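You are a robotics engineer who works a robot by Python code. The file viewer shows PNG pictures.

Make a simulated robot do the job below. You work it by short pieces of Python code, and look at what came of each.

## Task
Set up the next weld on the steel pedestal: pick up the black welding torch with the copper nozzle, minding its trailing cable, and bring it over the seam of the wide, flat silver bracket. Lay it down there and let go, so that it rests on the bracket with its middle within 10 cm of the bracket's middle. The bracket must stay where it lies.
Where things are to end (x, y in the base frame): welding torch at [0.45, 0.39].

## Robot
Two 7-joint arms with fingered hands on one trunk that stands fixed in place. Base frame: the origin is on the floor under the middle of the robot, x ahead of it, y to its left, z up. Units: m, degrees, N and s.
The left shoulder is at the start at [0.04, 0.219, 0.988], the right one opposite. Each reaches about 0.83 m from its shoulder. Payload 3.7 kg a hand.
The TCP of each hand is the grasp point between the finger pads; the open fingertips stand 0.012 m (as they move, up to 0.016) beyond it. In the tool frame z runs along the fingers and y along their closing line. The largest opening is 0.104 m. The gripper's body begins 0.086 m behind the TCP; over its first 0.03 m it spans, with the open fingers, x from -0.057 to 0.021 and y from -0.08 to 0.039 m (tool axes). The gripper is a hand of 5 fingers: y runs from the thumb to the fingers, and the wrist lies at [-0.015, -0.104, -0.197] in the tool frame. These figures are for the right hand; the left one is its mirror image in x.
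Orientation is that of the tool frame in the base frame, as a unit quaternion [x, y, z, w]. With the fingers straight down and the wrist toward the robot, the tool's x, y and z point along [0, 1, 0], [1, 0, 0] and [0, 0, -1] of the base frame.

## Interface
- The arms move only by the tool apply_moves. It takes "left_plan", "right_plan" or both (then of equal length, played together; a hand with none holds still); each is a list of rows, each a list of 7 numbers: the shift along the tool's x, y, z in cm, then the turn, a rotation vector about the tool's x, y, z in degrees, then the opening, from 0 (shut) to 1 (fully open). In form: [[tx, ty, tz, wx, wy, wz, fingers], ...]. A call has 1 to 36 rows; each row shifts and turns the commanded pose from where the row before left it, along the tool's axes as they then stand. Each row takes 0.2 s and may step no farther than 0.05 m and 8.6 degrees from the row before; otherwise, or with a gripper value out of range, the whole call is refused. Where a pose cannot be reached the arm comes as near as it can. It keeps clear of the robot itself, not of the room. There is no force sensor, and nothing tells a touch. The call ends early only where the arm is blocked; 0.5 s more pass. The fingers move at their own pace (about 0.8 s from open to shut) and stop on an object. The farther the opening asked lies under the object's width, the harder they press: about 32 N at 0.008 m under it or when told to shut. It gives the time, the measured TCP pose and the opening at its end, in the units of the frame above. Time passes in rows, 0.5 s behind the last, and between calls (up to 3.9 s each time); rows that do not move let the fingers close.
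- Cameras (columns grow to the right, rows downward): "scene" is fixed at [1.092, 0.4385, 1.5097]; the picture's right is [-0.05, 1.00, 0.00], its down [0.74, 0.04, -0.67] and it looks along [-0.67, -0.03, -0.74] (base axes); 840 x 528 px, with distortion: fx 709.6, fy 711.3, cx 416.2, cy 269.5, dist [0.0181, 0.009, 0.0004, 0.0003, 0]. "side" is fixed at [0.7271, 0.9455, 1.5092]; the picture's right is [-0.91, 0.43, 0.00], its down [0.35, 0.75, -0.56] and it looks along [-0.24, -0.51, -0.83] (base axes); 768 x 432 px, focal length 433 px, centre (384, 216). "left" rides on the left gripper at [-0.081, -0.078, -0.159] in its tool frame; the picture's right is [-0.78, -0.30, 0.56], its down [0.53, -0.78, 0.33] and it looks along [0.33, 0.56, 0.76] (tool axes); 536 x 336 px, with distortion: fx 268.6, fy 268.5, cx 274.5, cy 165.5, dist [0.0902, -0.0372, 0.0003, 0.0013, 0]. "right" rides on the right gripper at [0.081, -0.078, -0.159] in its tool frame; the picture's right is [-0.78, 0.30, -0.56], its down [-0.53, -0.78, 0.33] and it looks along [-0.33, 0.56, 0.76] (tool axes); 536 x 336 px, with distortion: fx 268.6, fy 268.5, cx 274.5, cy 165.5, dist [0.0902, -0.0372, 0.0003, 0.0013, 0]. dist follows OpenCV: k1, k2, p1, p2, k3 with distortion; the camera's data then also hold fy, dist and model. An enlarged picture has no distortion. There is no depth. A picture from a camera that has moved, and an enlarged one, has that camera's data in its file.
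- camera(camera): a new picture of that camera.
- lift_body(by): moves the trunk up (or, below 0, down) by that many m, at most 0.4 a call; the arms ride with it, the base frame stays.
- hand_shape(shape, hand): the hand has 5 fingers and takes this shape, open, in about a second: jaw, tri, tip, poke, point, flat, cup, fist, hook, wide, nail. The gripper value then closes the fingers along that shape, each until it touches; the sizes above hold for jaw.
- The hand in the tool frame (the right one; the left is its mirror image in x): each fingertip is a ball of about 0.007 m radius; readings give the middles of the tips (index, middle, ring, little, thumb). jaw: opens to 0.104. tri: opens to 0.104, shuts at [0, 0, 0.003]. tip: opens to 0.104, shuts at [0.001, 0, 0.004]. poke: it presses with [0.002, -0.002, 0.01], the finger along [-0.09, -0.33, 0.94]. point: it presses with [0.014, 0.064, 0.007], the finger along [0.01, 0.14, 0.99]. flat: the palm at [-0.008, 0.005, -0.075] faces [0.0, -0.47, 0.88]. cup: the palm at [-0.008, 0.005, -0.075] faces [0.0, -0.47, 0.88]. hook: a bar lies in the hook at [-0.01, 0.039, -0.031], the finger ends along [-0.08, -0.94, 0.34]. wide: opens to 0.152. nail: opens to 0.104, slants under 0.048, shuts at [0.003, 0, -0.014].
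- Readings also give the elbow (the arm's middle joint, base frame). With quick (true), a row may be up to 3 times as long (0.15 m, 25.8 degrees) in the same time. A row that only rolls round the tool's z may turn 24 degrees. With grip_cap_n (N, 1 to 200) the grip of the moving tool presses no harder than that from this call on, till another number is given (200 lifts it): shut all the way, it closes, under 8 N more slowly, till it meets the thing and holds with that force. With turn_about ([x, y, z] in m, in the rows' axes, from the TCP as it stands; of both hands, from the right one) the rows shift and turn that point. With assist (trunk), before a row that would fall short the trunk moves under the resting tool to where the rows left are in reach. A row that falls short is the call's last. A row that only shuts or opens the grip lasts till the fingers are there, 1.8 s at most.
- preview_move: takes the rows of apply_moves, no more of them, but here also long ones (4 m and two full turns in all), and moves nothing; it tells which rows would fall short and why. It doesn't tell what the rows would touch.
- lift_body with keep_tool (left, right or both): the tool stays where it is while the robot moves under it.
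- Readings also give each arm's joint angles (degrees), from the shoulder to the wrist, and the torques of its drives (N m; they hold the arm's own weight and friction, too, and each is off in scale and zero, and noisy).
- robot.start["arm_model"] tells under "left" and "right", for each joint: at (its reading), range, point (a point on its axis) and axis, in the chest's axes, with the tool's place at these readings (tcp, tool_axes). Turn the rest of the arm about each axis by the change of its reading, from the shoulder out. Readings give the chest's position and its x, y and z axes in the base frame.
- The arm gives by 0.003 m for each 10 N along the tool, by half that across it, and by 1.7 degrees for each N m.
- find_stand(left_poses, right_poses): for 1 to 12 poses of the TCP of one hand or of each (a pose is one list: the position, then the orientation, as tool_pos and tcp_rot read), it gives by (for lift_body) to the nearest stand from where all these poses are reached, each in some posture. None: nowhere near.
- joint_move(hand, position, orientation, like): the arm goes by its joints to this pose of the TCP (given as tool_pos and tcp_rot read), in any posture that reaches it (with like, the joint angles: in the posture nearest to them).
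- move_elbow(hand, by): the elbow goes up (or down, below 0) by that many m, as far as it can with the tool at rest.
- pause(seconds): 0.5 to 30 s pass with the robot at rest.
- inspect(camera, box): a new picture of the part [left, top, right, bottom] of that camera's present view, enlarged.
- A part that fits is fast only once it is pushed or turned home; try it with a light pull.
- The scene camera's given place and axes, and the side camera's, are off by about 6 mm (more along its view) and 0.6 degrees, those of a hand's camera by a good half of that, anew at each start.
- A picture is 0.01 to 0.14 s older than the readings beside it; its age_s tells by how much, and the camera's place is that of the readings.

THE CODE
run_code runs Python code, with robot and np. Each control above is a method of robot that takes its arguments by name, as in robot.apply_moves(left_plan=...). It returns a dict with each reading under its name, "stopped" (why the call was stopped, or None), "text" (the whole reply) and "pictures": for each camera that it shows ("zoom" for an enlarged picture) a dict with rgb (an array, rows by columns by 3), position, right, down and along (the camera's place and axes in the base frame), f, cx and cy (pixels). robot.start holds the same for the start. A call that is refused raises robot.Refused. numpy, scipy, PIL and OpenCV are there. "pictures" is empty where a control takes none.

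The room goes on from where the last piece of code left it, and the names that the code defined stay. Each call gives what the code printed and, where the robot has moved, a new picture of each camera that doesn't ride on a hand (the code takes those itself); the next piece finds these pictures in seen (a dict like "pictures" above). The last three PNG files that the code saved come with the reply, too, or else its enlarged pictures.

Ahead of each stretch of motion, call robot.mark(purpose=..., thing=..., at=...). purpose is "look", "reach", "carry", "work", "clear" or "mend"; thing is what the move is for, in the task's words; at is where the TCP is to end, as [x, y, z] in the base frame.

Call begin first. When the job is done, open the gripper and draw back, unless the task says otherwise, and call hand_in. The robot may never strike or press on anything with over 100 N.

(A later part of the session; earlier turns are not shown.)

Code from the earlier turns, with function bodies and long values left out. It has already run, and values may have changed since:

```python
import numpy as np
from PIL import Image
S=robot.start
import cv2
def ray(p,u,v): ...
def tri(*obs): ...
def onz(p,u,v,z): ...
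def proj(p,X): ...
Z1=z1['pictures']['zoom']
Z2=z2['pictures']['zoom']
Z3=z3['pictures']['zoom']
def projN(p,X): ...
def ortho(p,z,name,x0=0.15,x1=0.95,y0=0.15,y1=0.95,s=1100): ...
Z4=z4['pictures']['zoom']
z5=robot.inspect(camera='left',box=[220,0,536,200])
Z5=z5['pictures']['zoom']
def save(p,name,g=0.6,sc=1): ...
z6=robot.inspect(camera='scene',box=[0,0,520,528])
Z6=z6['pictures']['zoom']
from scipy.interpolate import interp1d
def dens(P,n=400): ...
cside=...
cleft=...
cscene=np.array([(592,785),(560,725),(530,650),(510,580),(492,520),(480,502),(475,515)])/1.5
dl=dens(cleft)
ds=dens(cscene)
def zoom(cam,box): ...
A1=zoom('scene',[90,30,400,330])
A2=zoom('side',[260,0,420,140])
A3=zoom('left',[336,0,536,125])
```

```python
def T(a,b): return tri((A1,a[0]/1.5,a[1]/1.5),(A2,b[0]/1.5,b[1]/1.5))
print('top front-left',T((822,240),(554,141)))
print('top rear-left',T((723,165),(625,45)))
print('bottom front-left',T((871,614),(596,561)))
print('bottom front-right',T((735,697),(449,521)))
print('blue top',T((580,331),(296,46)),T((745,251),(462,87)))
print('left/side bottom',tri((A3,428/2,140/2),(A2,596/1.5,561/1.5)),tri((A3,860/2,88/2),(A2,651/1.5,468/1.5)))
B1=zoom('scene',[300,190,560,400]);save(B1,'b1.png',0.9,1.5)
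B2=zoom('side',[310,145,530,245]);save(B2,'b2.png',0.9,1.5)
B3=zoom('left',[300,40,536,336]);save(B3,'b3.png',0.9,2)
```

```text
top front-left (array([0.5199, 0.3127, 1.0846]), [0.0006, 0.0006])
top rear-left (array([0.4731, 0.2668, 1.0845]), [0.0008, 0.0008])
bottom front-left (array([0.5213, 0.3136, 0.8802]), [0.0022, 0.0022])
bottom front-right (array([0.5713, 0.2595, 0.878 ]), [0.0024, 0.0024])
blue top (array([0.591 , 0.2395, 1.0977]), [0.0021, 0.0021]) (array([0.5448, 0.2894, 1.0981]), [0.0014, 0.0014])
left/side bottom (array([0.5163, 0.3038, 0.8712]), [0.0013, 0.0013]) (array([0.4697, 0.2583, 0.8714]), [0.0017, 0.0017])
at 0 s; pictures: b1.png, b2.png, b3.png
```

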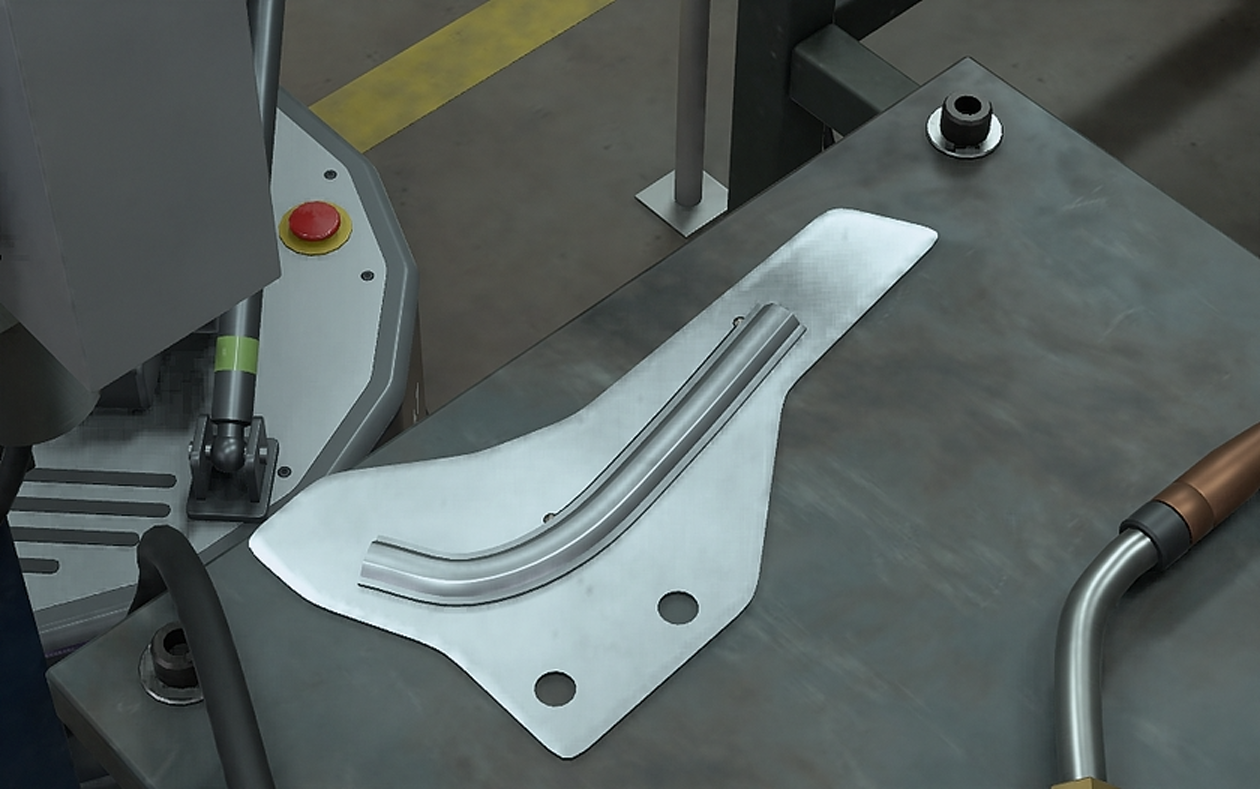

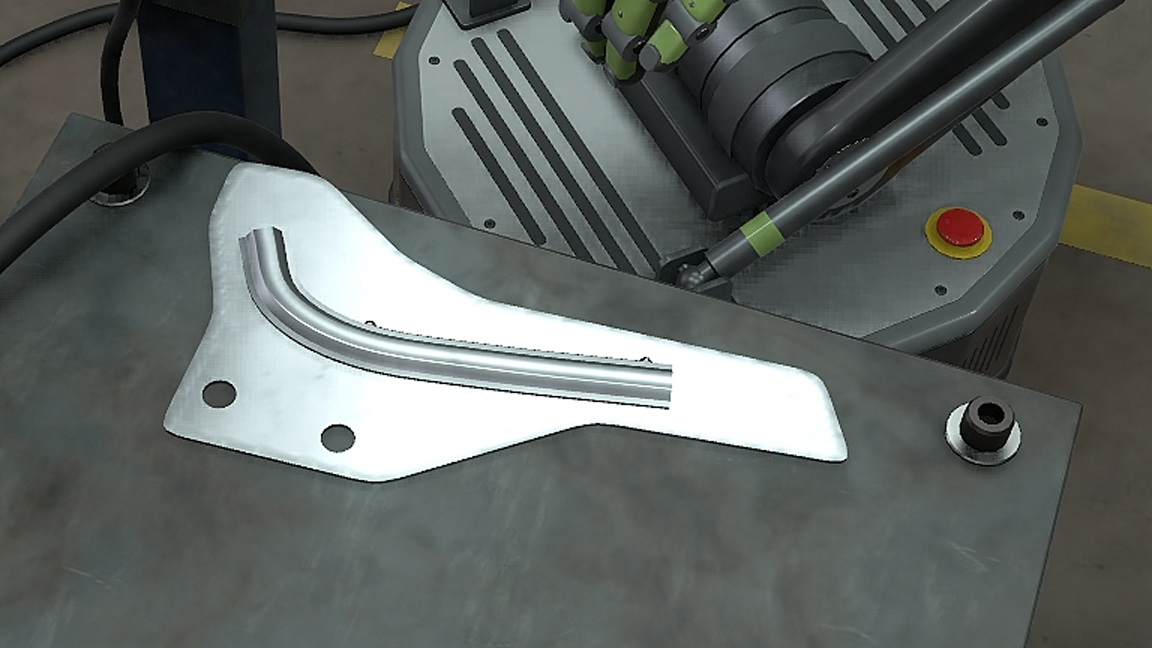

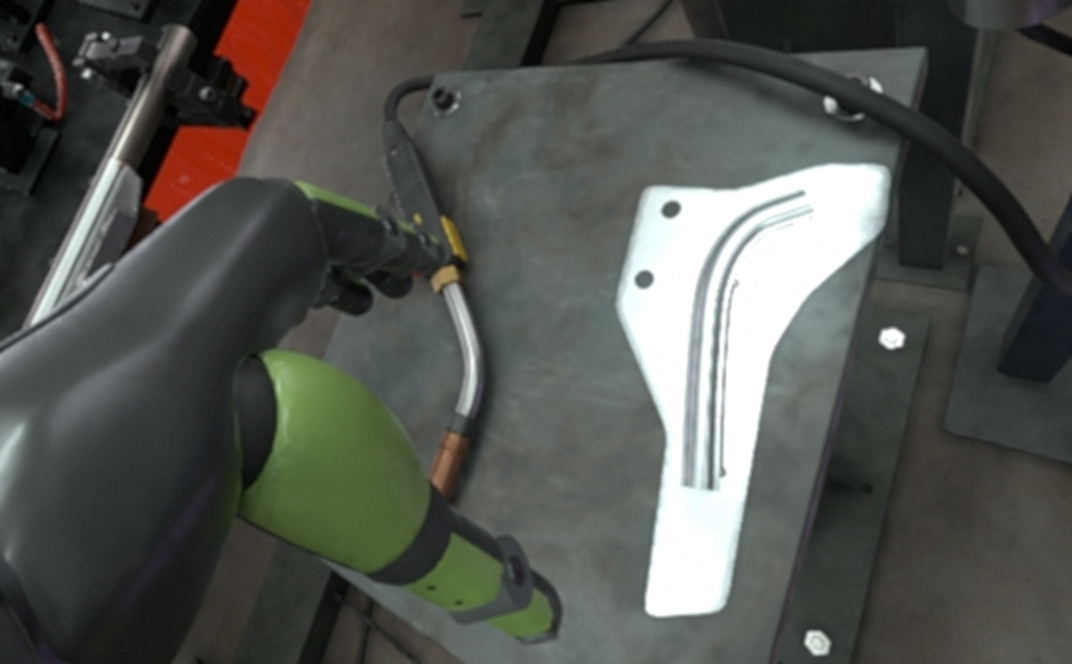

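```python
from scipy.optimize import least_squares
from scipy.spatial.transform import Rotation as Rot
def o(p,cam,u,v,s=1): return (cam,p,u/s,v/s)
OBS={
'hole1':[o(B1,'scene',555,688,1.5),o(B2,'side',219,394,1.5),o(B3,'left',671,209,2)],
'hole2':[o(B1,'scene',678,607,1.5),o(B2,'side',338,438,1.5),o(B3,'left',644,279,2)],
'tack1':[o(B1,'scene',549,518,1.5),o(B2,'side',370,324,1.5),o(B3,'left',736,284,2)],
'tack2':[o(B1,'scene',738,321,1.5),o(B2,'side',646,360,1.5),o(B3,'left',724,472,2)],
'boltA':[o(B1,'scene',967,104,1.5),o(B2,'side',990,412,1.5)],
'cornerA':[o(B1,'scene',968,57,1.5),o(B2,'side',1082,405,1.5)],
'cornerD':[o(B1,'scene',46,672,1.5),o(B2,'side',71,113,1.5),o(B3,'left',925,46,2)],
'estop':[o(B1,'scene',315,217,1.5),o(B2,'side',960,226,1.5)],
's1':[o(B1,'scene',330,175,1.5),o(B2,'side',1018,215,1.5)],
's2':[o(B1,'scene',367,275,1.5),o(B2,'side',940,290,1.5)],
's3':[o(B1,'scene',284,471,1.5),o(B2,'side',489,224,1.5)],
'g1':[o(A1,'scene',822,240,1.5),o(A2,'side',554,141,1.5)],
'g2':[o(A1,'scene',723,165,1.5),o(A2,'side',625,45,1.5)],
'g3':[o(A1,'scene',871,614,1.5),o(A2,'side',596,561,1.5),o(A3,'left',428,140,2)],
'g4':[o(A2,'side',651,468,1.5),o(A3,'left',860,88,2)],
'boltC':[o(Z3,'side',155,211),o(Z5,'left',184,268,2)],
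'boltB':[o(Z3,'side',705,413),o(Z2,'scene',713,262)],
'cornerB':[o(Z1,'side',547,412),o(Z2,'scene',767,276)],
'screw1':[o(Z3,'side',418.5,177),o(Z2,'scene',458.5,351)],
'screw2':[o(Z3,'side',238.5,250.5),o(Z2,'scene',471.5,519.5)],
'tip':[o(Z1,'side',527,236),o(Z2,'scene',537,179)],
}
CAMS=['scene','side','left']
def adj(p,c):
    q=dict(p);M=np.array([p['right'],p['down'],p['along']]).T
    M=M@Rot.from_rotvec(c[3:]).as_matrix()
    q['right'],q['down'],q['along']=M.T
    q['position']=np.array(p['position'])+np.array([p['right'],p['down'],p['along']]).T@c[:3]
    return q
def bundle(OBS,extra=None):
    names=list(OBS);X0=np.array([tri(*[(p,u,v) for c,p,u,v in OBS[n]])[0] for n in names])
    def res(w):
        C=dict(zip(CAMS,w[:18].reshape(3,6)));X=dict(zip(names,w[18:].reshape(-1,3)));r=[]
        for n in names:
            for c,p,u,v in OBS[n]:
                sg={'scene':0.0006,'side':0.0008,'left':0.0016}[c]*p['f']
                r+=list((proj(adj(p,C[c]),X[n])-[u,v])/sg)
        for c in CAMS:
            k=0.55 if c=='left' else 1
            r+=list(C[c]/(k*np.array([.004,.004,.007,.006,.006,.006])))
        for a,b in [('cornerA','cornerD'),('cornerA','cornerB'),('boltA','boltB'),('boltA','boltC'),('hole1','hole2'),('s1','s3'),('s2','s3'),('g1','g2')]:
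            r.append((X[a][2]-X[b][2])/0.001)
        r+=list((X['g1']-X['g3'])[:2]/0.001)
        if extra: r+=extra(C,X)
        return np.array(r)
    s=least_squares(res,np.r_[np.zeros(18),X0.ravel()])
    cov=np.linalg.inv(s.jac.T@s.jac);sd=np.sqrt(np.diag(cov))[18:].reshape(-1,3)
    return dict(zip(CAMS,s.x[:18].reshape(3,6))),dict(zip(names,s.x[18:].reshape(-1,3))),s,dict(zip(names,sd))
C,X,s,sd=bundle(OBS)
print(s.cost,np.abs(s.fun).max());print(C)
for n in X: print(n,X[n],sd[n])
for z in (1.05,1.08,1.1):
    print(z,[onz(adj(A1,C['scene']),u/1.5,v/1.5,z)[:2] for u,v in [(261,115),(357,208),(445,41)]])
print(proj(A1,S['pictures']['right']['position'])*1.5)
# arm model
AM=S['arm_model']['left']
def fk(q,AM=AM):
    R=np.eye(3);t=np.zeros(3);pts=[]
    for qi,a,p,ax in zip(q,AM['at'],AM['point'],AM['axis']):
        p=np.array(p);pts.append(R@p+t)
        Ri=Rot.from_rotvec(np.array(ax)/np.linalg.norm(ax)*np.radians(qi-a)).as_matrix()
        t=R@(p-Ri@p)+t;R=R@Ri
    return R@np.array(AM['tcp'])+t,R@np.array(AM['tool_axes']).T,np.array(pts)
for e in (2,10,20,30,40,60):
    q=list(AM['at']);q[3]=e;p=fk(q)[2];print(e,np.linalg.norm(p[5]-p[1]))
```

```text
3594.050482169766 41.65463173531899
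{'scene': array([-0.0216,  0.0148,  0.0363,  0.0395,  0.0196, -0.    ]), 'side': array([ 0.0057,  0.0054,  0.0246,  0.0232,  0.0075, -0.0191]), 'left': array([-0.0093, -0.    , -0.0137, -0.0029, -0.0142, -0.004 ])}
hole1 [0.5362 0.4002 0.7199] [0.0024 0.0023 0.0037]
hole2 [0.4994 0.4417 0.72  ] [0.0024 0.0023 0.0037]
tack1 [0.4622 0.3937 0.7211] [0.0024 0.0023 0.0037]
tack2 [0.3626 0.4602 0.7231] [0.0025 0.0023 0.0037]
boltA [0.2542 0.5539 0.7406] [0.0031 0.0025 0.0038]
cornerA [0.2065 0.5587 0.7244] [0.0032 0.0025 0.0038]
cornerD [0.5376 0.2243 0.7209] [0.0025 0.0028 0.0038]
estop [-0.0218  0.2395  0.3962] [0.0057 0.0039 0.0074]
s1 [0.0023 0.2693 0.4702] [0.005  0.0036 0.0061]
s2 [0.0764 0.297  0.4687] [0.0045 0.0034 0.0061]
s3 [0.2675 0.237  0.4843] [0.0036 0.0034 0.006 ]
g1 [0.5105 0.3084 1.0831] [0.0023 0.0023 0.0025]
g2 [0.4652 0.2638 1.0844] [0.0024 0.0025 0.0026]
g3 [0.5098 0.3126 0.8899] [0.0023 0.0023 0.0029]
g4 [0.464  0.2686 0.8904] [0.0024 0.0025 0.003 ]
boltC [0.7776 0.5229 0.738 ] [0.0031 0.0024 0.0038]
boltB [0.5039 0.797  0.7375] [0.0025 0.003  0.0037]
cornerB [0.5038 0.8469 0.7216] [0.0026 0.0033 0.0038]
screw1 [0.6038 0.5752 0.7396] [0.0026 0.0023 0.0036]
screw2 [0.7343 0.5727 0.7308] [0.0029 0.0023 0.0035]
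tip [0.4229 0.6617 0.7402] [0.0026 0.0025 0.0038]
1.05 [array([0.3838, 0.0493]), array([0.4505, 0.1108]), array([0.317 , 0.1094])]
1.08 [array([0.4332, 0.0754]), array([0.4952, 0.1325]), array([0.3712, 0.1312])]
1.1 [array([0.4661, 0.0927]), array([0.525 , 0.1469]), array([0.4072, 0.1457])]
[395.2149 119.553 ]
2 0.6106915393878631
10 0.6112515255703656
20 0.6077714740038948
30 0.599673436561883
40 0.5870193547123602
60 0.5484645571001512
at 0 s; pictures: none, as the robot has not moved
```

```python
for n in OBS: print(n,*tri(*[(p,u,v) for c,p,u,v in OBS[n]]))
```

```text
hole1 [0.5484 0.3961 0.6905] [0.0067, 0.0035, 0.0044]
hole2 [0.5106 0.4395 0.6905] [0.0072, 0.0033, 0.0048]
tack1 [0.4717 0.3894 0.691 ] [0.0068, 0.0033, 0.0046]
tack2 [0.3691 0.4594 0.6916] [0.0081, 0.0027, 0.0061]
boltA [0.2665 0.5614 0.7219] [0.0013, 0.0013]
cornerA [0.2175 0.5662 0.7035] [0.0012, 0.0012]
cornerD [0.5487 0.211  0.6888] [0.005, 0.0029, 0.0031]
estop [-0.0482  0.2169  0.3034] [0.0004, 0.0004]
s1 [-0.096   0.2199  0.293 ] [0.001, 0.001]
s2 [-0.0113  0.2524  0.2929] [0.001, 0.001]
s3 [0.3496 0.2667 0.5612] [0.0038, 0.0038]
g1 [0.5199 0.3127 1.0846] [0.0006, 0.0006]
g2 [0.4731 0.2668 1.0845] [0.0008, 0.0008]
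g3 [0.5161 0.3081 0.8728] [0.0052, 0.0034, 0.0033]
g4 [0.4697 0.2583 0.8714] [0.0017, 0.0017]
boltC [0.8049 0.512  0.7006] [0.002, 0.002]
boltB [0.5227 0.8122 0.7218] [0.0027, 0.0027]
cornerB [0.5228 0.8639 0.7044] [0.0026, 0.0026]
screw1 [0.6274 0.5847 0.7336] [0.0032, 0.0032]
screw2 [0.7622 0.5829 0.7317] [0.0042, 0.0042]
tip [0.4389 0.6726 0.7233] [0.0028, 0.0028]
at 0 s; pictures: none, as the robot has not moved
```

```python
OBS.pop('s3')
def bundle(OBS,extra=None):
    names=list(OBS);X0=np.array([tri(*[(p,u,v) for c,p,u,v in OBS[n]])[0] for n in names])
    def res(w):
        C=dict(zip(CAMS,w[:18].reshape(3,6)));X=dict(zip(names,w[18:].reshape(-1,3)));r=[]
        for n in names:
            for c,p,u,v in OBS[n]:
                sg={'scene':0.0006,'side':0.0008,'left':0.0016}[c]*p['f']
                r+=list((proj(adj(p,C[c]),X[n])-[u,v])/sg)
        for c in CAMS:
            k=0.55 if c=='left' else 1
            r+=list(C[c]/(k*np.array([.004,.004,.007,.006,.006,.006])))
        for a,b in [('cornerA','cornerD'),('cornerA','cornerB'),('boltA','boltB'),('boltA','boltC'),('hole1','hole2'),('s1','s2'),('g1','g2')]:
            r.append((X[a][2]-X[b][2])/0.001)
        r+=list((X['g1']-X['g3'])[:2]/0.001)
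        if extra: r+=extra(C,X)
        return np.array(r)
    s=least_squares(res,np.r_[np.zeros(18),X0.ravel()])
    cov=np.linalg.inv(s.jac.T@s.jac);sd=np.sqrt(np.diag(cov))[18:].reshape(-1,3)
    return dict(zip(CAMS,s.x[:18].reshape(3,6))),dict(zip(names,s.x[18:].reshape(-1,3))),s,dict(zip(names,sd))
C,X,s,sd=bundle(OBS)
print(s.cost,np.abs(s.fun).max());print(C)
for n in X: print(n,X[n],sd[n])
for z in (1.05,1.08,1.1):
    print(z,[onz(adj(A1,C['scene']),u/1.5,v/1.5,z)[:2] for u,v in [(261,115),(357,208),(445,41)]])
R0=np.array([[-1,0,0],[0,1,0],[0,0,-1.]]).T
def ori(th,ph=0,yaw=0):
    # th: fingers lean forward along the handle; ph: roll about the handle (+ moves the wrist to +y); yaw about base z
    return Rot.from_euler('z',yaw,degrees=True).as_matrix()@Rot.from_euler('x',-ph,degrees=True).as_matrix()@Rot.from_euler('y',-th,degrees=True).as_matrix()@R0
print(ori(30))
for x in (0.69,0.71):
  for th in (20,25,30,35,40,45):
    for ph in (0,-10):
        R=ori(th,ph);P=np.array([x,0.577,0.71]);w=P+R@[0.015,-0.104,-0.197]
        f=robot.find_stand(left_poses=[list(P)+list(Rot.from_matrix(R).as_quat())])
        print(x,th,ph,w,round(np.linalg.norm((w-[0.04,0.219,0.988])[:2]),3),round(np.linalg.norm((w-[0.04,0.219,0.988])),3),f['text'][:150])
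```

```text
8.673994548749054 1.1949570860472858
{'scene': array([-0.0048,  0.0008,  0.0049, -0.0046, -0.0053, -0.0008]), 'side': array([ 0.0013,  0.0022, -0.0019, -0.0026, -0.0016, -0.005 ]), 'left': array([-0.001 ,  0.    , -0.0008,  0.0001, -0.0014,  0.0019])}
hole1 [0.5508 0.3931 0.6835] [0.0025 0.0024 0.0039]
hole2 [0.5125 0.4368 0.6834] [0.0025 0.0023 0.0039]
tack1 [0.4734 0.3861 0.6829] [0.0025 0.0024 0.004 ]
tack2 [0.3693 0.4565 0.6829] [0.0025 0.0023 0.004 ]
boltA [0.2537 0.553  0.6984] [0.0031 0.0025 0.004 ]
cornerA [0.2039 0.5578 0.68  ] [0.0033 0.0026 0.0041]
cornerD [0.5517 0.2057 0.6804] [0.0026 0.003  0.004 ]
estop [-0.0671  0.199   0.2685] [0.0064 0.0044 0.009 ]
s1 [-0.1164  0.2018  0.2572] [0.0065 0.0044 0.0088]
s2 [-0.0297  0.2354  0.2572] [0.0059 0.0041 0.0088]
g1 [0.5187 0.304  1.076 ] [0.0023 0.0024 0.0026]
g2 [0.4716 0.2577 1.0759] [0.0024 0.0026 0.0026]
g3 [0.5192 0.3041 0.8674] [0.0023 0.0024 0.003 ]
g4 [0.4721 0.2579 0.867 ] [0.0024 0.0026 0.0031]
boltC [0.8082 0.5153 0.6981] [0.0033 0.0025 0.0041]
boltB [0.5145 0.811  0.6983] [0.0026 0.0031 0.004 ]
cornerB [0.5141 0.8641 0.6797] [0.0027 0.0034 0.0041]
screw1 [0.6242 0.5792 0.7147] [0.0026 0.0023 0.0037]
screw2 [0.7617 0.5783 0.7139] [0.003  0.0024 0.0036]
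tip [0.4302 0.6676 0.7009] [0.0026 0.0026 0.0041]
1.05 [array([0.4078, 0.0412]), array([0.4718, 0.1035]), array([0.3455, 0.1041])]
1.08 [array([0.4527, 0.0671]), array([0.5125, 0.1253]), array([0.3945, 0.1258])]
1.1 [array([0.4826, 0.0843]), array([0.5396, 0.1397]), array([0.4272, 0.1403])]
[[-0.866  0.     0.5  ]
 [ 0.     1.     0.   ]
 [-0.5    0.    -0.866]]
0.69 20 0 [0.6085 0.473  0.89  ] 0.623 0.63 by: None
0.69 20 -10 [0.6085 0.4433 0.8692] 0.611 0.623 by: None
0.69 25 0 [0.5931 0.473  0.8822] 0.609 0.618 by: None
0.69 25 -10 [0.5931 0.4447 0.8615] 0.597 0.611 by: None
0.69 30 0 [0.5785 0.473  0.8731] 0.595 0.606 by: None
0.69 30 -10 [0.5785 0.4463 0.8526] 0.584 0.6 by: None
0.69 35 0 [0.5647 0.473  0.8628] 0.583 0.596 by: None
0.69 35 -10 [0.5647 0.4481 0.8424] 0.573 0.591 by: -0.1
0.69 40 0 [0.5519 0.473  0.8513] 0.571 0.588 by: -0.1
0.69 40 -10 [0.5519 0.45   0.8311] 0.562 0.583 by: -0.1
0.69 45 0 [0.5401 0.473  0.8387] 0.561 0.58 by: -0.1
0.69 45 -10 [0.5401 0.4522 0.8187] 0.552 0.577 by: -0.1
0.71 20 0 [0.6285 0.473  0.89  ] 0.641 0.648 by: None
0.71 20 -10 [0.6285 0.4433 0.8692] 0.63 0.641 by: None
0.71 25 0 [0.6131 0.473  0.8822] 0.627 0.636 by: None
0.71 25 -10 [0.6131 0.4447 0.8615] 0.616 0.629 by: None
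0.71 30 0 [0.5985 0.473  0.8731] 0.614 0.624 by: None
0.71 30 -10 [0.5985 0.4463 0.8526] 0.603 0.618 by: None
0.71 35 0 [0.5847 0.473  0.8628] 0.601 0.614 by: None
0.71 35 -10 [0.5847 0.4481 0.8424] 0.591 0.609 by: None
0.71 40 0 [0.5719 0.473  0.8513] 0.589 0.605 by: None
0.71 40 -10 [0.5719 0.45   0.8311] 0.58 0.601 by: None
0.71 45 0 [0.5601 0.473  0.8387] 0.579 0.598 by: -0.1
0.71 45 -10 [0.5601 0.4522 0.8187] 0.57 0.595 by: -0.1
at 0 s; pictures: scene, side
```

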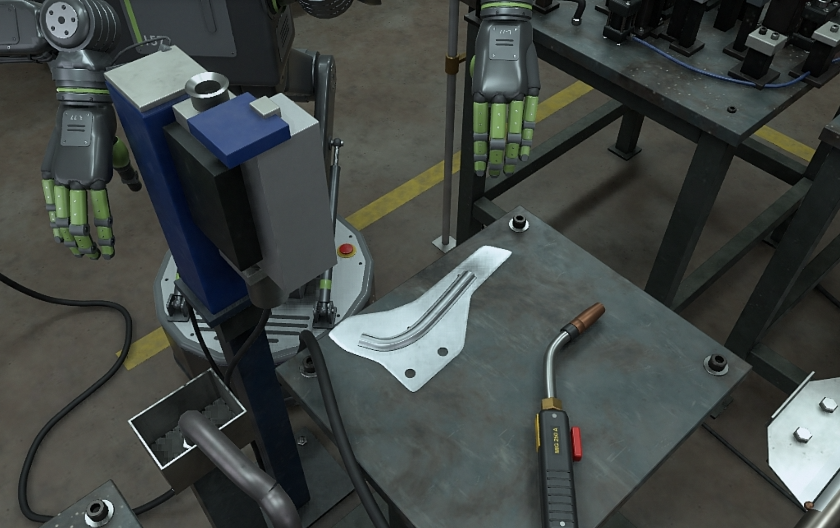

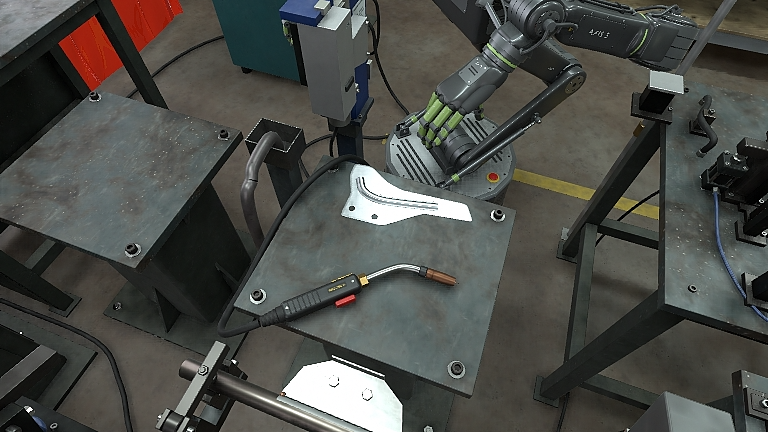

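```python
D1=zoom('scene',[480,380,640,528]);save(D1,'d1.png',0.7,1.5)
D2=zoom('side',[245,260,385,340]);save(D2,'d2.png',0.7,1.5)
def pose(r,h='left'):
    return np.array(r[h+'_tool_pos']),Rot.from_quat(r[h+'_tcp_rot']).as_matrix()
def row(P0,R0_,P1,R1,g):
    return list(100*R0_.T@(P1-P0))+list(Rot.from_matrix(R0_.T@R1).as_rotvec(degrees=True))+[g]
P0,Rs=pose(S)
for th,ph in ((35,-10),(40,-10),(45,-10),(50,-10),(55,-10)):
    r=robot.preview_move(left_plan=[[float(v) for v in row(P0,Rs,np.array([0.70,0.579,0.70]),ori(th,ph),1)]])
    print(th,ph,r['text'])
```

```text
35 -10 every row is in reach
left fingertips at the last pose, as now bent (base frame): [[0.705, 0.636, 0.713], [0.692, 0.639, 0.703], [0.675, 0.641, 0.696], [0.652, 0.636, 0.703], [0.7, 0.521, 0.69]]
40 -10 every row is in reach
left fingertips at the last pose, as now bent (base frame): [[0.705, 0.636, 0.713], [0.693, 0.639, 0.702], [0.677, 0.641, 0.695], [0.653, 0.637, 0.699], [0.7, 0.521, 0.69]]
45 -10 every row is in reach
left fingertips at the last pose, as now bent (base frame): [[0.705, 0.635, 0.714], [0.693, 0.639, 0.702], [0.679, 0.641, 0.693], [0.654, 0.638, 0.695], [0.7, 0.521, 0.69]]
50 -10 every row is in reach
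left fingertips at the last pose, as now bent (base frame): [[0.705, 0.635, 0.714], [0.694, 0.639, 0.701], [0.68, 0.642, 0.691], [0.656, 0.638, 0.691], [0.7, 0.521, 0.69]]
55 -10 every row is in reach
left fingertips at the last pose, as now bent (base frame): [[0.704, 0.635, 0.715], [0.695, 0.639, 0.701], [0.682, 0.642, 0.69], [0.658, 0.639, 0.688], [0.7, 0.521, 0.69]]
at 0 s; pictures: scene, side, d1.png, d2.png
```

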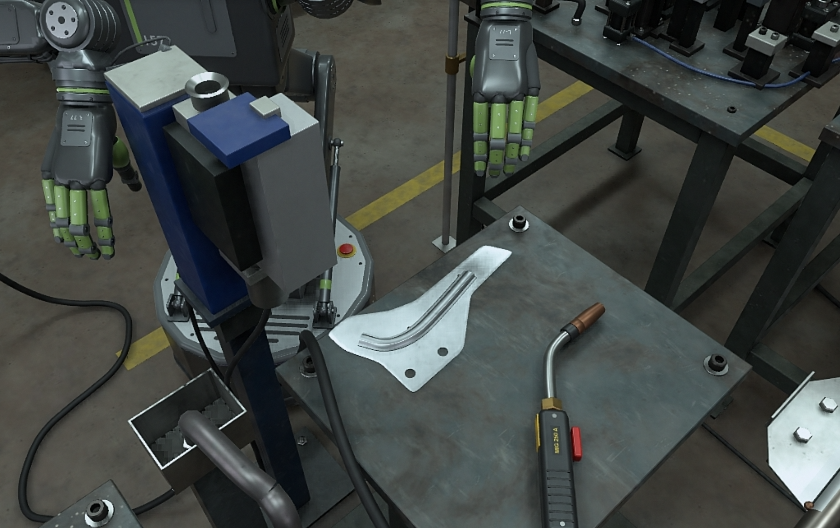

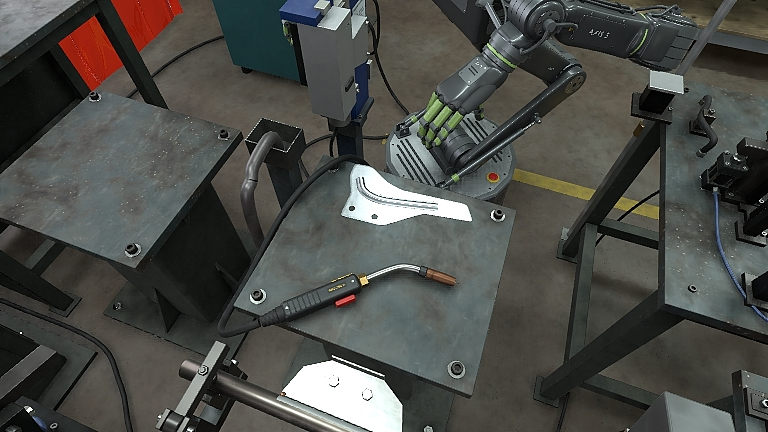

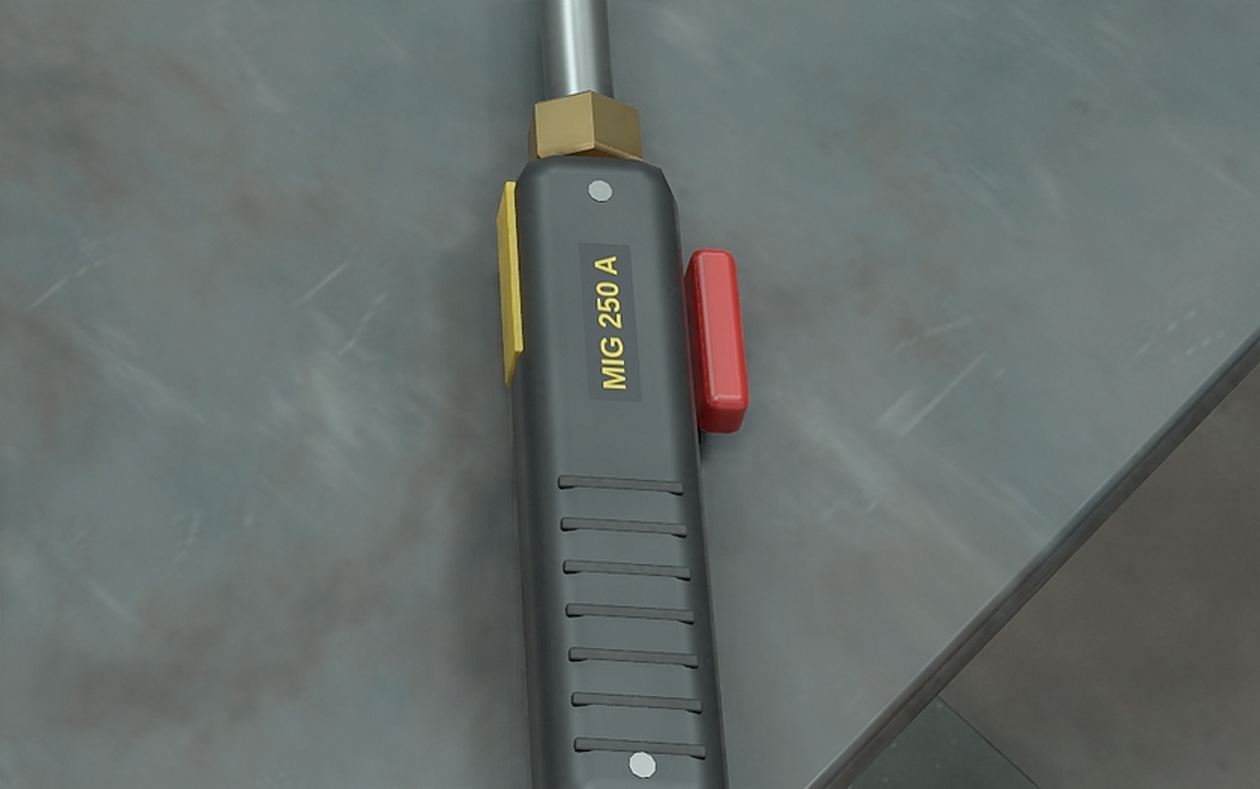

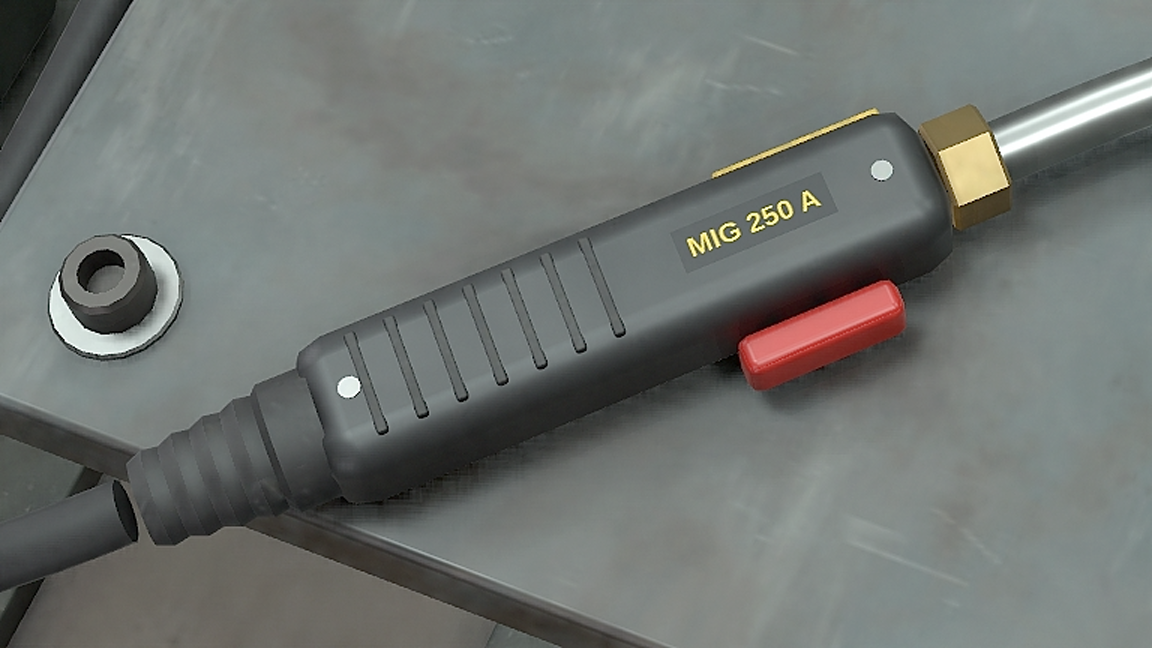

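```python
for x in (0.70,0.715):
  for th,ph in ((20,0),(25,0),(30,0),(35,0),(40,0),(20,-10),(25,-10),(30,-10),(35,-10)):
    R=ori(th,ph);P=np.array([x,0.579,0.70]);w=P+R@[0.015,-0.104,-0.197]
    r=robot.preview_move(left_plan=[[float(v) for v in row(P0,Rs,P,R,1)]])
    print(x,th,ph,round(np.linalg.norm(w-[0.04,0.219,0.988]),3),r['text'].split('left fingertips')[0].strip())
a1=adj(D1,C['scene']);a2=adj(D2,C['side'])
def T(a,b): return tri((a1,a[0]/1.5,a[1]/1.5),(a2,b[0]/1.5,b[1]/1.5))
print('screw1',T((600,190),(882,170)));print('screw2',T((642,764),(348,387)))
print('trig rear top',T((724,402),(750,352)));print('trig front top',T((714,253),(889,288)))
print('yellow',T((518,350),(714,175)),T((510,182),(877,110)))
print('rib1',T((561,481),(584,241)),T((681,487),(621,331)))
print('rib7',T((577,743),(349,337)),T((703,750),(384,428)))
for v,ul,ur in ((450,512,701),(600,522,713),(760,532,727)):
    print(onz(a1,ul/1.5,v/1.5,0.692),onz(a1,ur/1.5,v/1.5,0.705))
```

```text
0.7 20 0 0.642 left hand would fall short: row 1 (row 1: the arm is stretched; short by 0.028 m and 6.0 degrees; no clear posture reaches the last pose from here; with assist the robot looks for a place from which the rows are in reach)
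0.7 25 0 0.629 left hand would fall short: row 1 (row 1: the arm is stretched; short by 0.016 m and 3.0 degrees; no clear posture reaches the last pose from here; with assist the robot looks for a place from which the rows are in reach)
0.7 30 0 0.618 left hand would fall short: row 1 (row 1: the arm is stretched; short by 0.005 m and 1.0 degrees; the last pose is in reach with the trunk moved by -0.05 m; with assist the robot looks for a place from which the rows are in reach)
0.7 35 0 0.608 every row is in reach
0.7 40 0 0.6 every row is in reach
0.7 20 -10 0.634 left hand would fall short: row 1 (row 1: the arm is stretched; short by 0.02 m and 4.0 degrees; no clear posture reaches the last pose from here; with assist the robot looks for a place from which the rows are in reach)
0.7 25 -10 0.623 left hand would fall short: row 1 (row 1: the arm is stretched; short by 0.009 m and 2.0 degrees; the last pose is in reach with the trunk moved by -0.05 m; with assist the robot looks for a place from which the rows are in reach)
0.7 30 -10 0.612 every row is in reach
0.7 35 -10 0.603 every row is in reach
0.715 20 0 0.655 left hand would fall short: row 1 (row 1: the arm is stretched; short by 0.041 m and 8.0 degrees; no clear posture reaches the last pose from here; with assist the robot looks for a place from which the rows are in reach)
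0.715 25 0 0.643 left hand would fall short: row 1 (row 1: the arm is stretched; short by 0.03 m and 6.0 degrees; no clear posture reaches the last pose from here; with assist the robot looks for a place from which the rows are in reach)
0.715 30 0 0.631 left hand would fall short: row 1 (row 1: the arm is stretched; short by 0.019 m and 4.0 degrees; no clear posture reaches the last pose from here; with assist the robot looks for a place from which the rows are in reach)
0.715 35 0 0.621 left hand would fall short: row 1 (row 1: joint 4 at its end (1 is at the shoulder); short by 0.009 m and 2.0 degrees; the last pose is in reach with the trunk moved by -0.05 m; with assist the robot looks for a place from which the rows are in reach)
0.715 40 0 0.613 every row is in reach
0.715 20 -10 0.648 left hand would fall short: row 1 (row 1: the arm is stretched; short by 0.033 m and 7.0 degrees; no clear posture reaches the last pose from here; with assist the robot looks for a place from which the rows are in reach)
0.715 25 -10 0.636 left hand would fall short: row 1 (row 1: joint 4 at its end (1 is at the shoulder); short by 0.022 m and 4.0 degrees; no clear posture reaches the last pose from here; with assist the robot looks for a place from which the rows are in reach)
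0.715 30 -10 0.626 left hand would fall short: row 1 (row 1: the arm is stretched; short by 0.012 m and 2.0 degrees; the last pose is in reach with the trunk moved by -0.1 m; with assist the robot looks for a place from which the rows are in reach)
0.715 35 -10 0.616 left hand would fall short: row 1 (row 1: the arm is stretched; short by 0.003 m and 1.0 degrees; the last pose is in reach with the trunk moved by -0.05 m; with assist the robot looks for a place from which the rows are in reach)
screw1 (array([0.6239, 0.5795, 0.7142]), [0.0001, 0.0001])
screw2 (array([0.7615, 0.5782, 0.7141]), [0.0001, 0.0001])
trig rear top (array([0.6706, 0.6057, 0.7026]), [0.0004, 0.0004])
trig front top (array([0.634 , 0.6062, 0.706 ]), [0.0007, 0.0007])
yellow (array([0.6616, 0.5591, 0.7054]), [0.0002, 0.0002]) (array([0.6177, 0.5597, 0.7057]), [0.0003, 0.0003])
rib1 (array([0.6974, 0.5657, 0.7128]), [0.0, 0.0]) (array([0.6975, 0.592 , 0.7133]), [0.0002, 0.0002])
rib7 (array([0.7573, 0.5652, 0.7126]), [0.0003, 0.0003]) (array([0.7572, 0.5914, 0.7131]), [0.0002, 0.0002])
[0.6801 0.5584 0.692 ] [0.6844 0.5991 0.705 ]
[0.7162 0.5585 0.692 ] [0.72   0.5985 0.705 ]
[0.7527 0.5584 0.692 ] [0.7559 0.5981 0.705 ]
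at 0 s; pictures: scene, side
```

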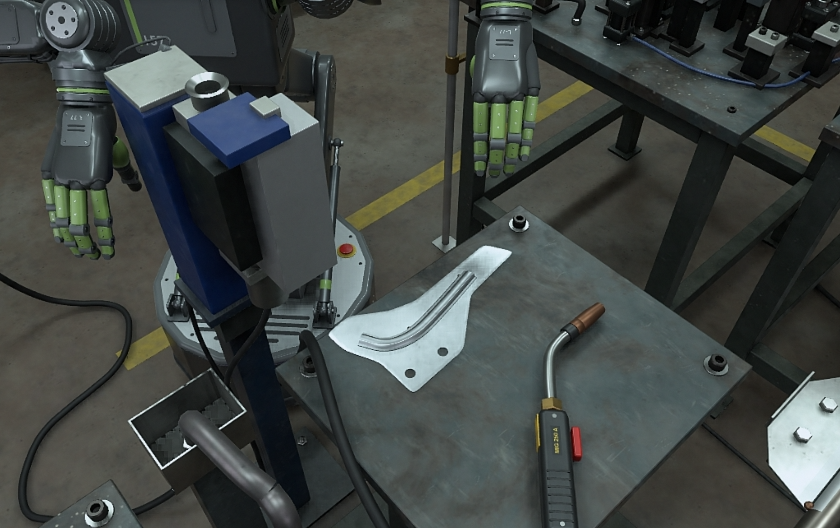

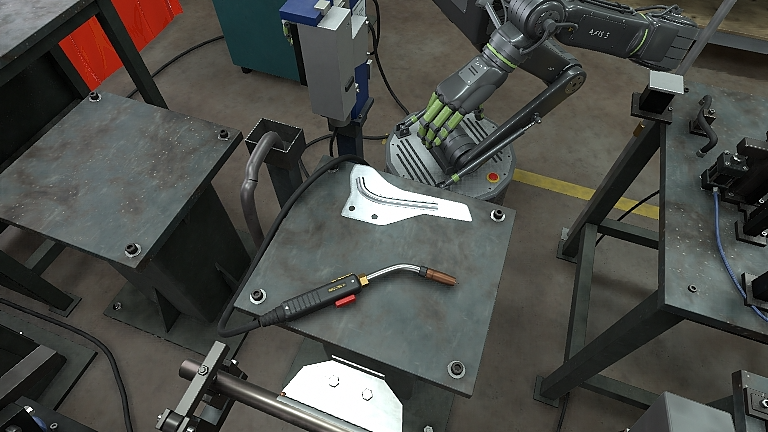

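```python
robot.mark(purpose='reach',thing='welding torch',at=[0.70,0.579,0.703])
r=robot.hand_shape(shape='tri',hand='left')
print(r['text'])
E1=zoom('side',[390,20,550,160]);save(E1,'e1.png',0.7,1.3)
E2=zoom('scene',[440,0,580,190]);save(E2,'e2.png',0.7,1.3)
L1=robot.camera(camera='left')['pictures']['left'];save(L1,'l1.png',0.7,2)
```

```text
time_s: 0.9
left_tool_pos: [0.3735, 0.4747, 0.9518]
left_tcp_rot: [0.708, 0.707, 0.0, 0.001]
left_grip_width: 0.1021
left_shape: tri
left_fingertips: [[-0.0097, 0.058, 0.0035], [0.0093, 0.0588, 0.0037], [0.0245, -0.0061, -0.0523], [0.0372, -0.0088, -0.0559], [-0.0003, -0.0595, 0.0017]]
left_joint angles: [47.9, 105.7, -25.3, 108.8, 100.6, -72.2, 12.2]
left_joint torques: [4.27, 7.73, 5.46, -2.43, -0.23, 0.89, 0.17]
left_elbow: [-0.0045, 0.526, 1.0513]
right_tool_pos: [0.4802, 0.0257, 0.8952]
right_tcp_rot: [0.707, 0.707, -0.001, 0.0]
right_grip_width: 0.1037
right_shape: jaw
right_fingertips: [[0.0062, 0.0586, 0.0035], [-0.0106, 0.0592, 0.0045], [-0.0277, 0.0592, 0.0008], [-0.0431, 0.0573, -0.0191], [-0.0003, -0.0596, 0.0021]]
right_joint angles: [102.1, 14.9, -84.1, 101.1, -113.7, 93.7, -95.7]
right_joint torques: [14.66, 0.05, 7.11, -0.58, -0.73, -0.06, 0.05]
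right_elbow: [0.3448, -0.2818, 1.0541]
trunk travel left (down, up): [-0.225, 0.246]
chest position: [-0.0002, 0.0021, 0.9873]
chest axes: [[1.0, 0.0, -0.0005], [0.0, 1.0, -0.0021], [0.0005, 0.0021, 1.0]]
at 1 s; pictures: scene, side, e1.png, e2.png, l1.png
```

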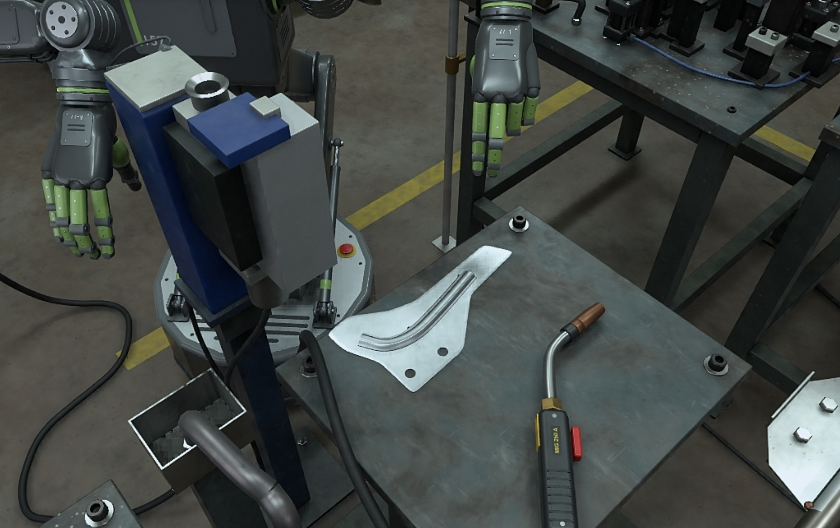

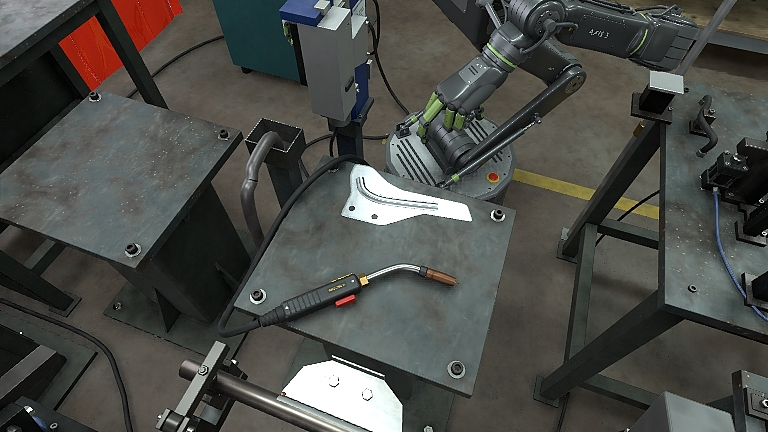

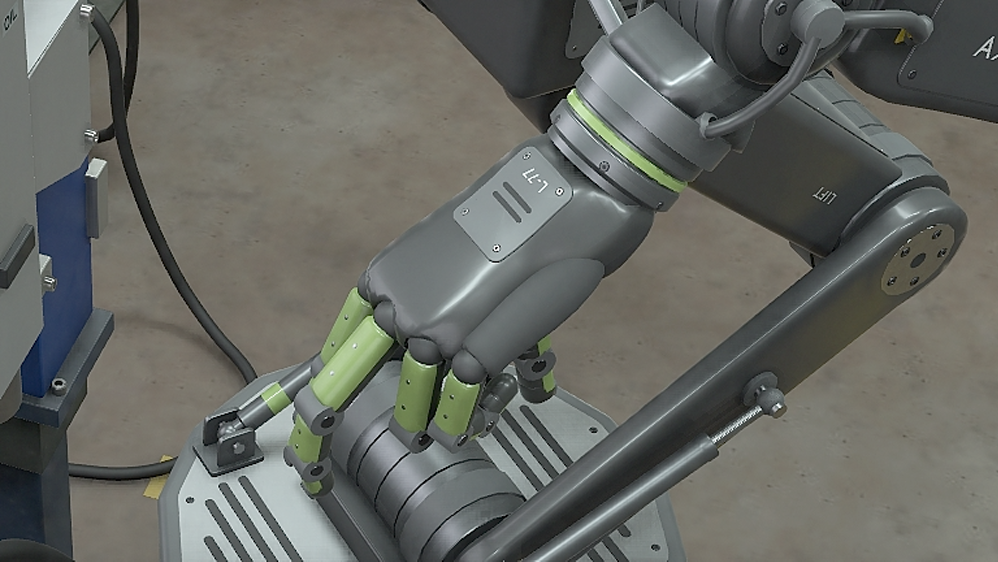

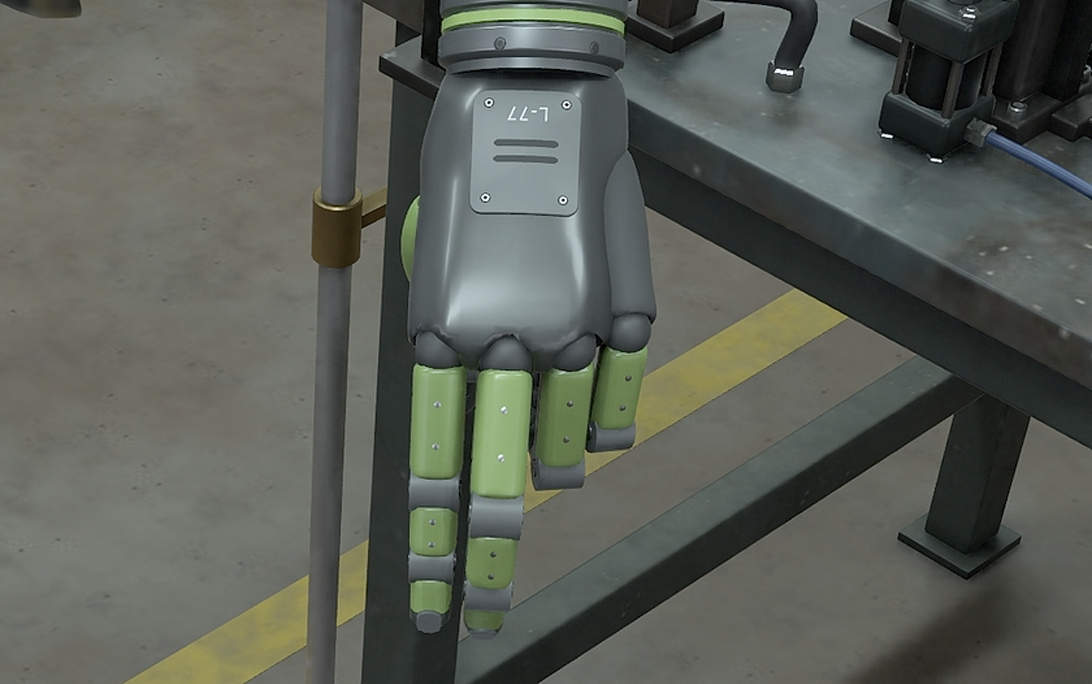

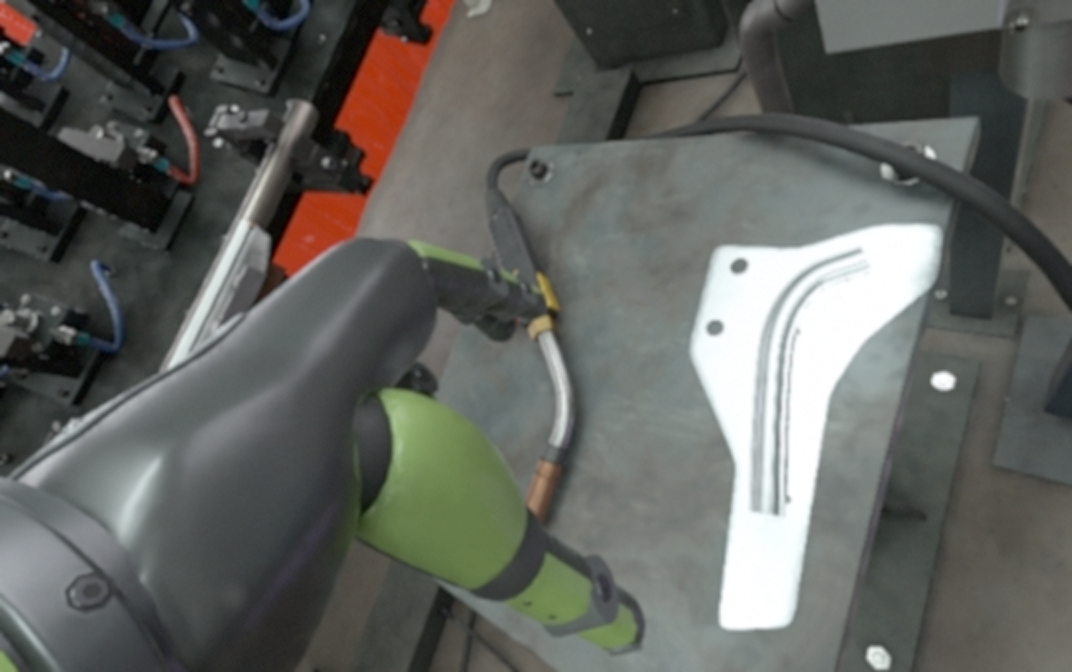

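```python
Pc,Rc=pose(r)
F1=zoom('side',[425,95,485,150]);save(F1,'f1.png',0.5,1.5)
F2=zoom('scene',[470,95,550,180]);save(F2,'f2.png',0.5,1.3)
e1=adj(F1,C['side']);e2=adj(F2,C['scene'])
for t in r['left_fingertips']:
    W=Pc+Rc@t;print(t,proj(e1,W)*1.5,proj(e2,W)*1.3)
```

```text
[-0.0097, 0.058, 0.0035] [157.3025 422.4321] [253.4827 593.7903]
[0.0093, 0.0588, 0.0037] [210.4744 507.3156] [381.4275 602.7974]
[0.0245, -0.0061, -0.0523] [691.9898 163.9031] [506.565   31.8172]
[0.0372, -0.0088, -0.0559] [758.5132 195.3877] [594.0844   3.3534]
[-0.0003, -0.0595, 0.0017] [850.0136 229.2778] [313.6333 114.8534]
at 1 s; pictures: f1.png, f2.png
```

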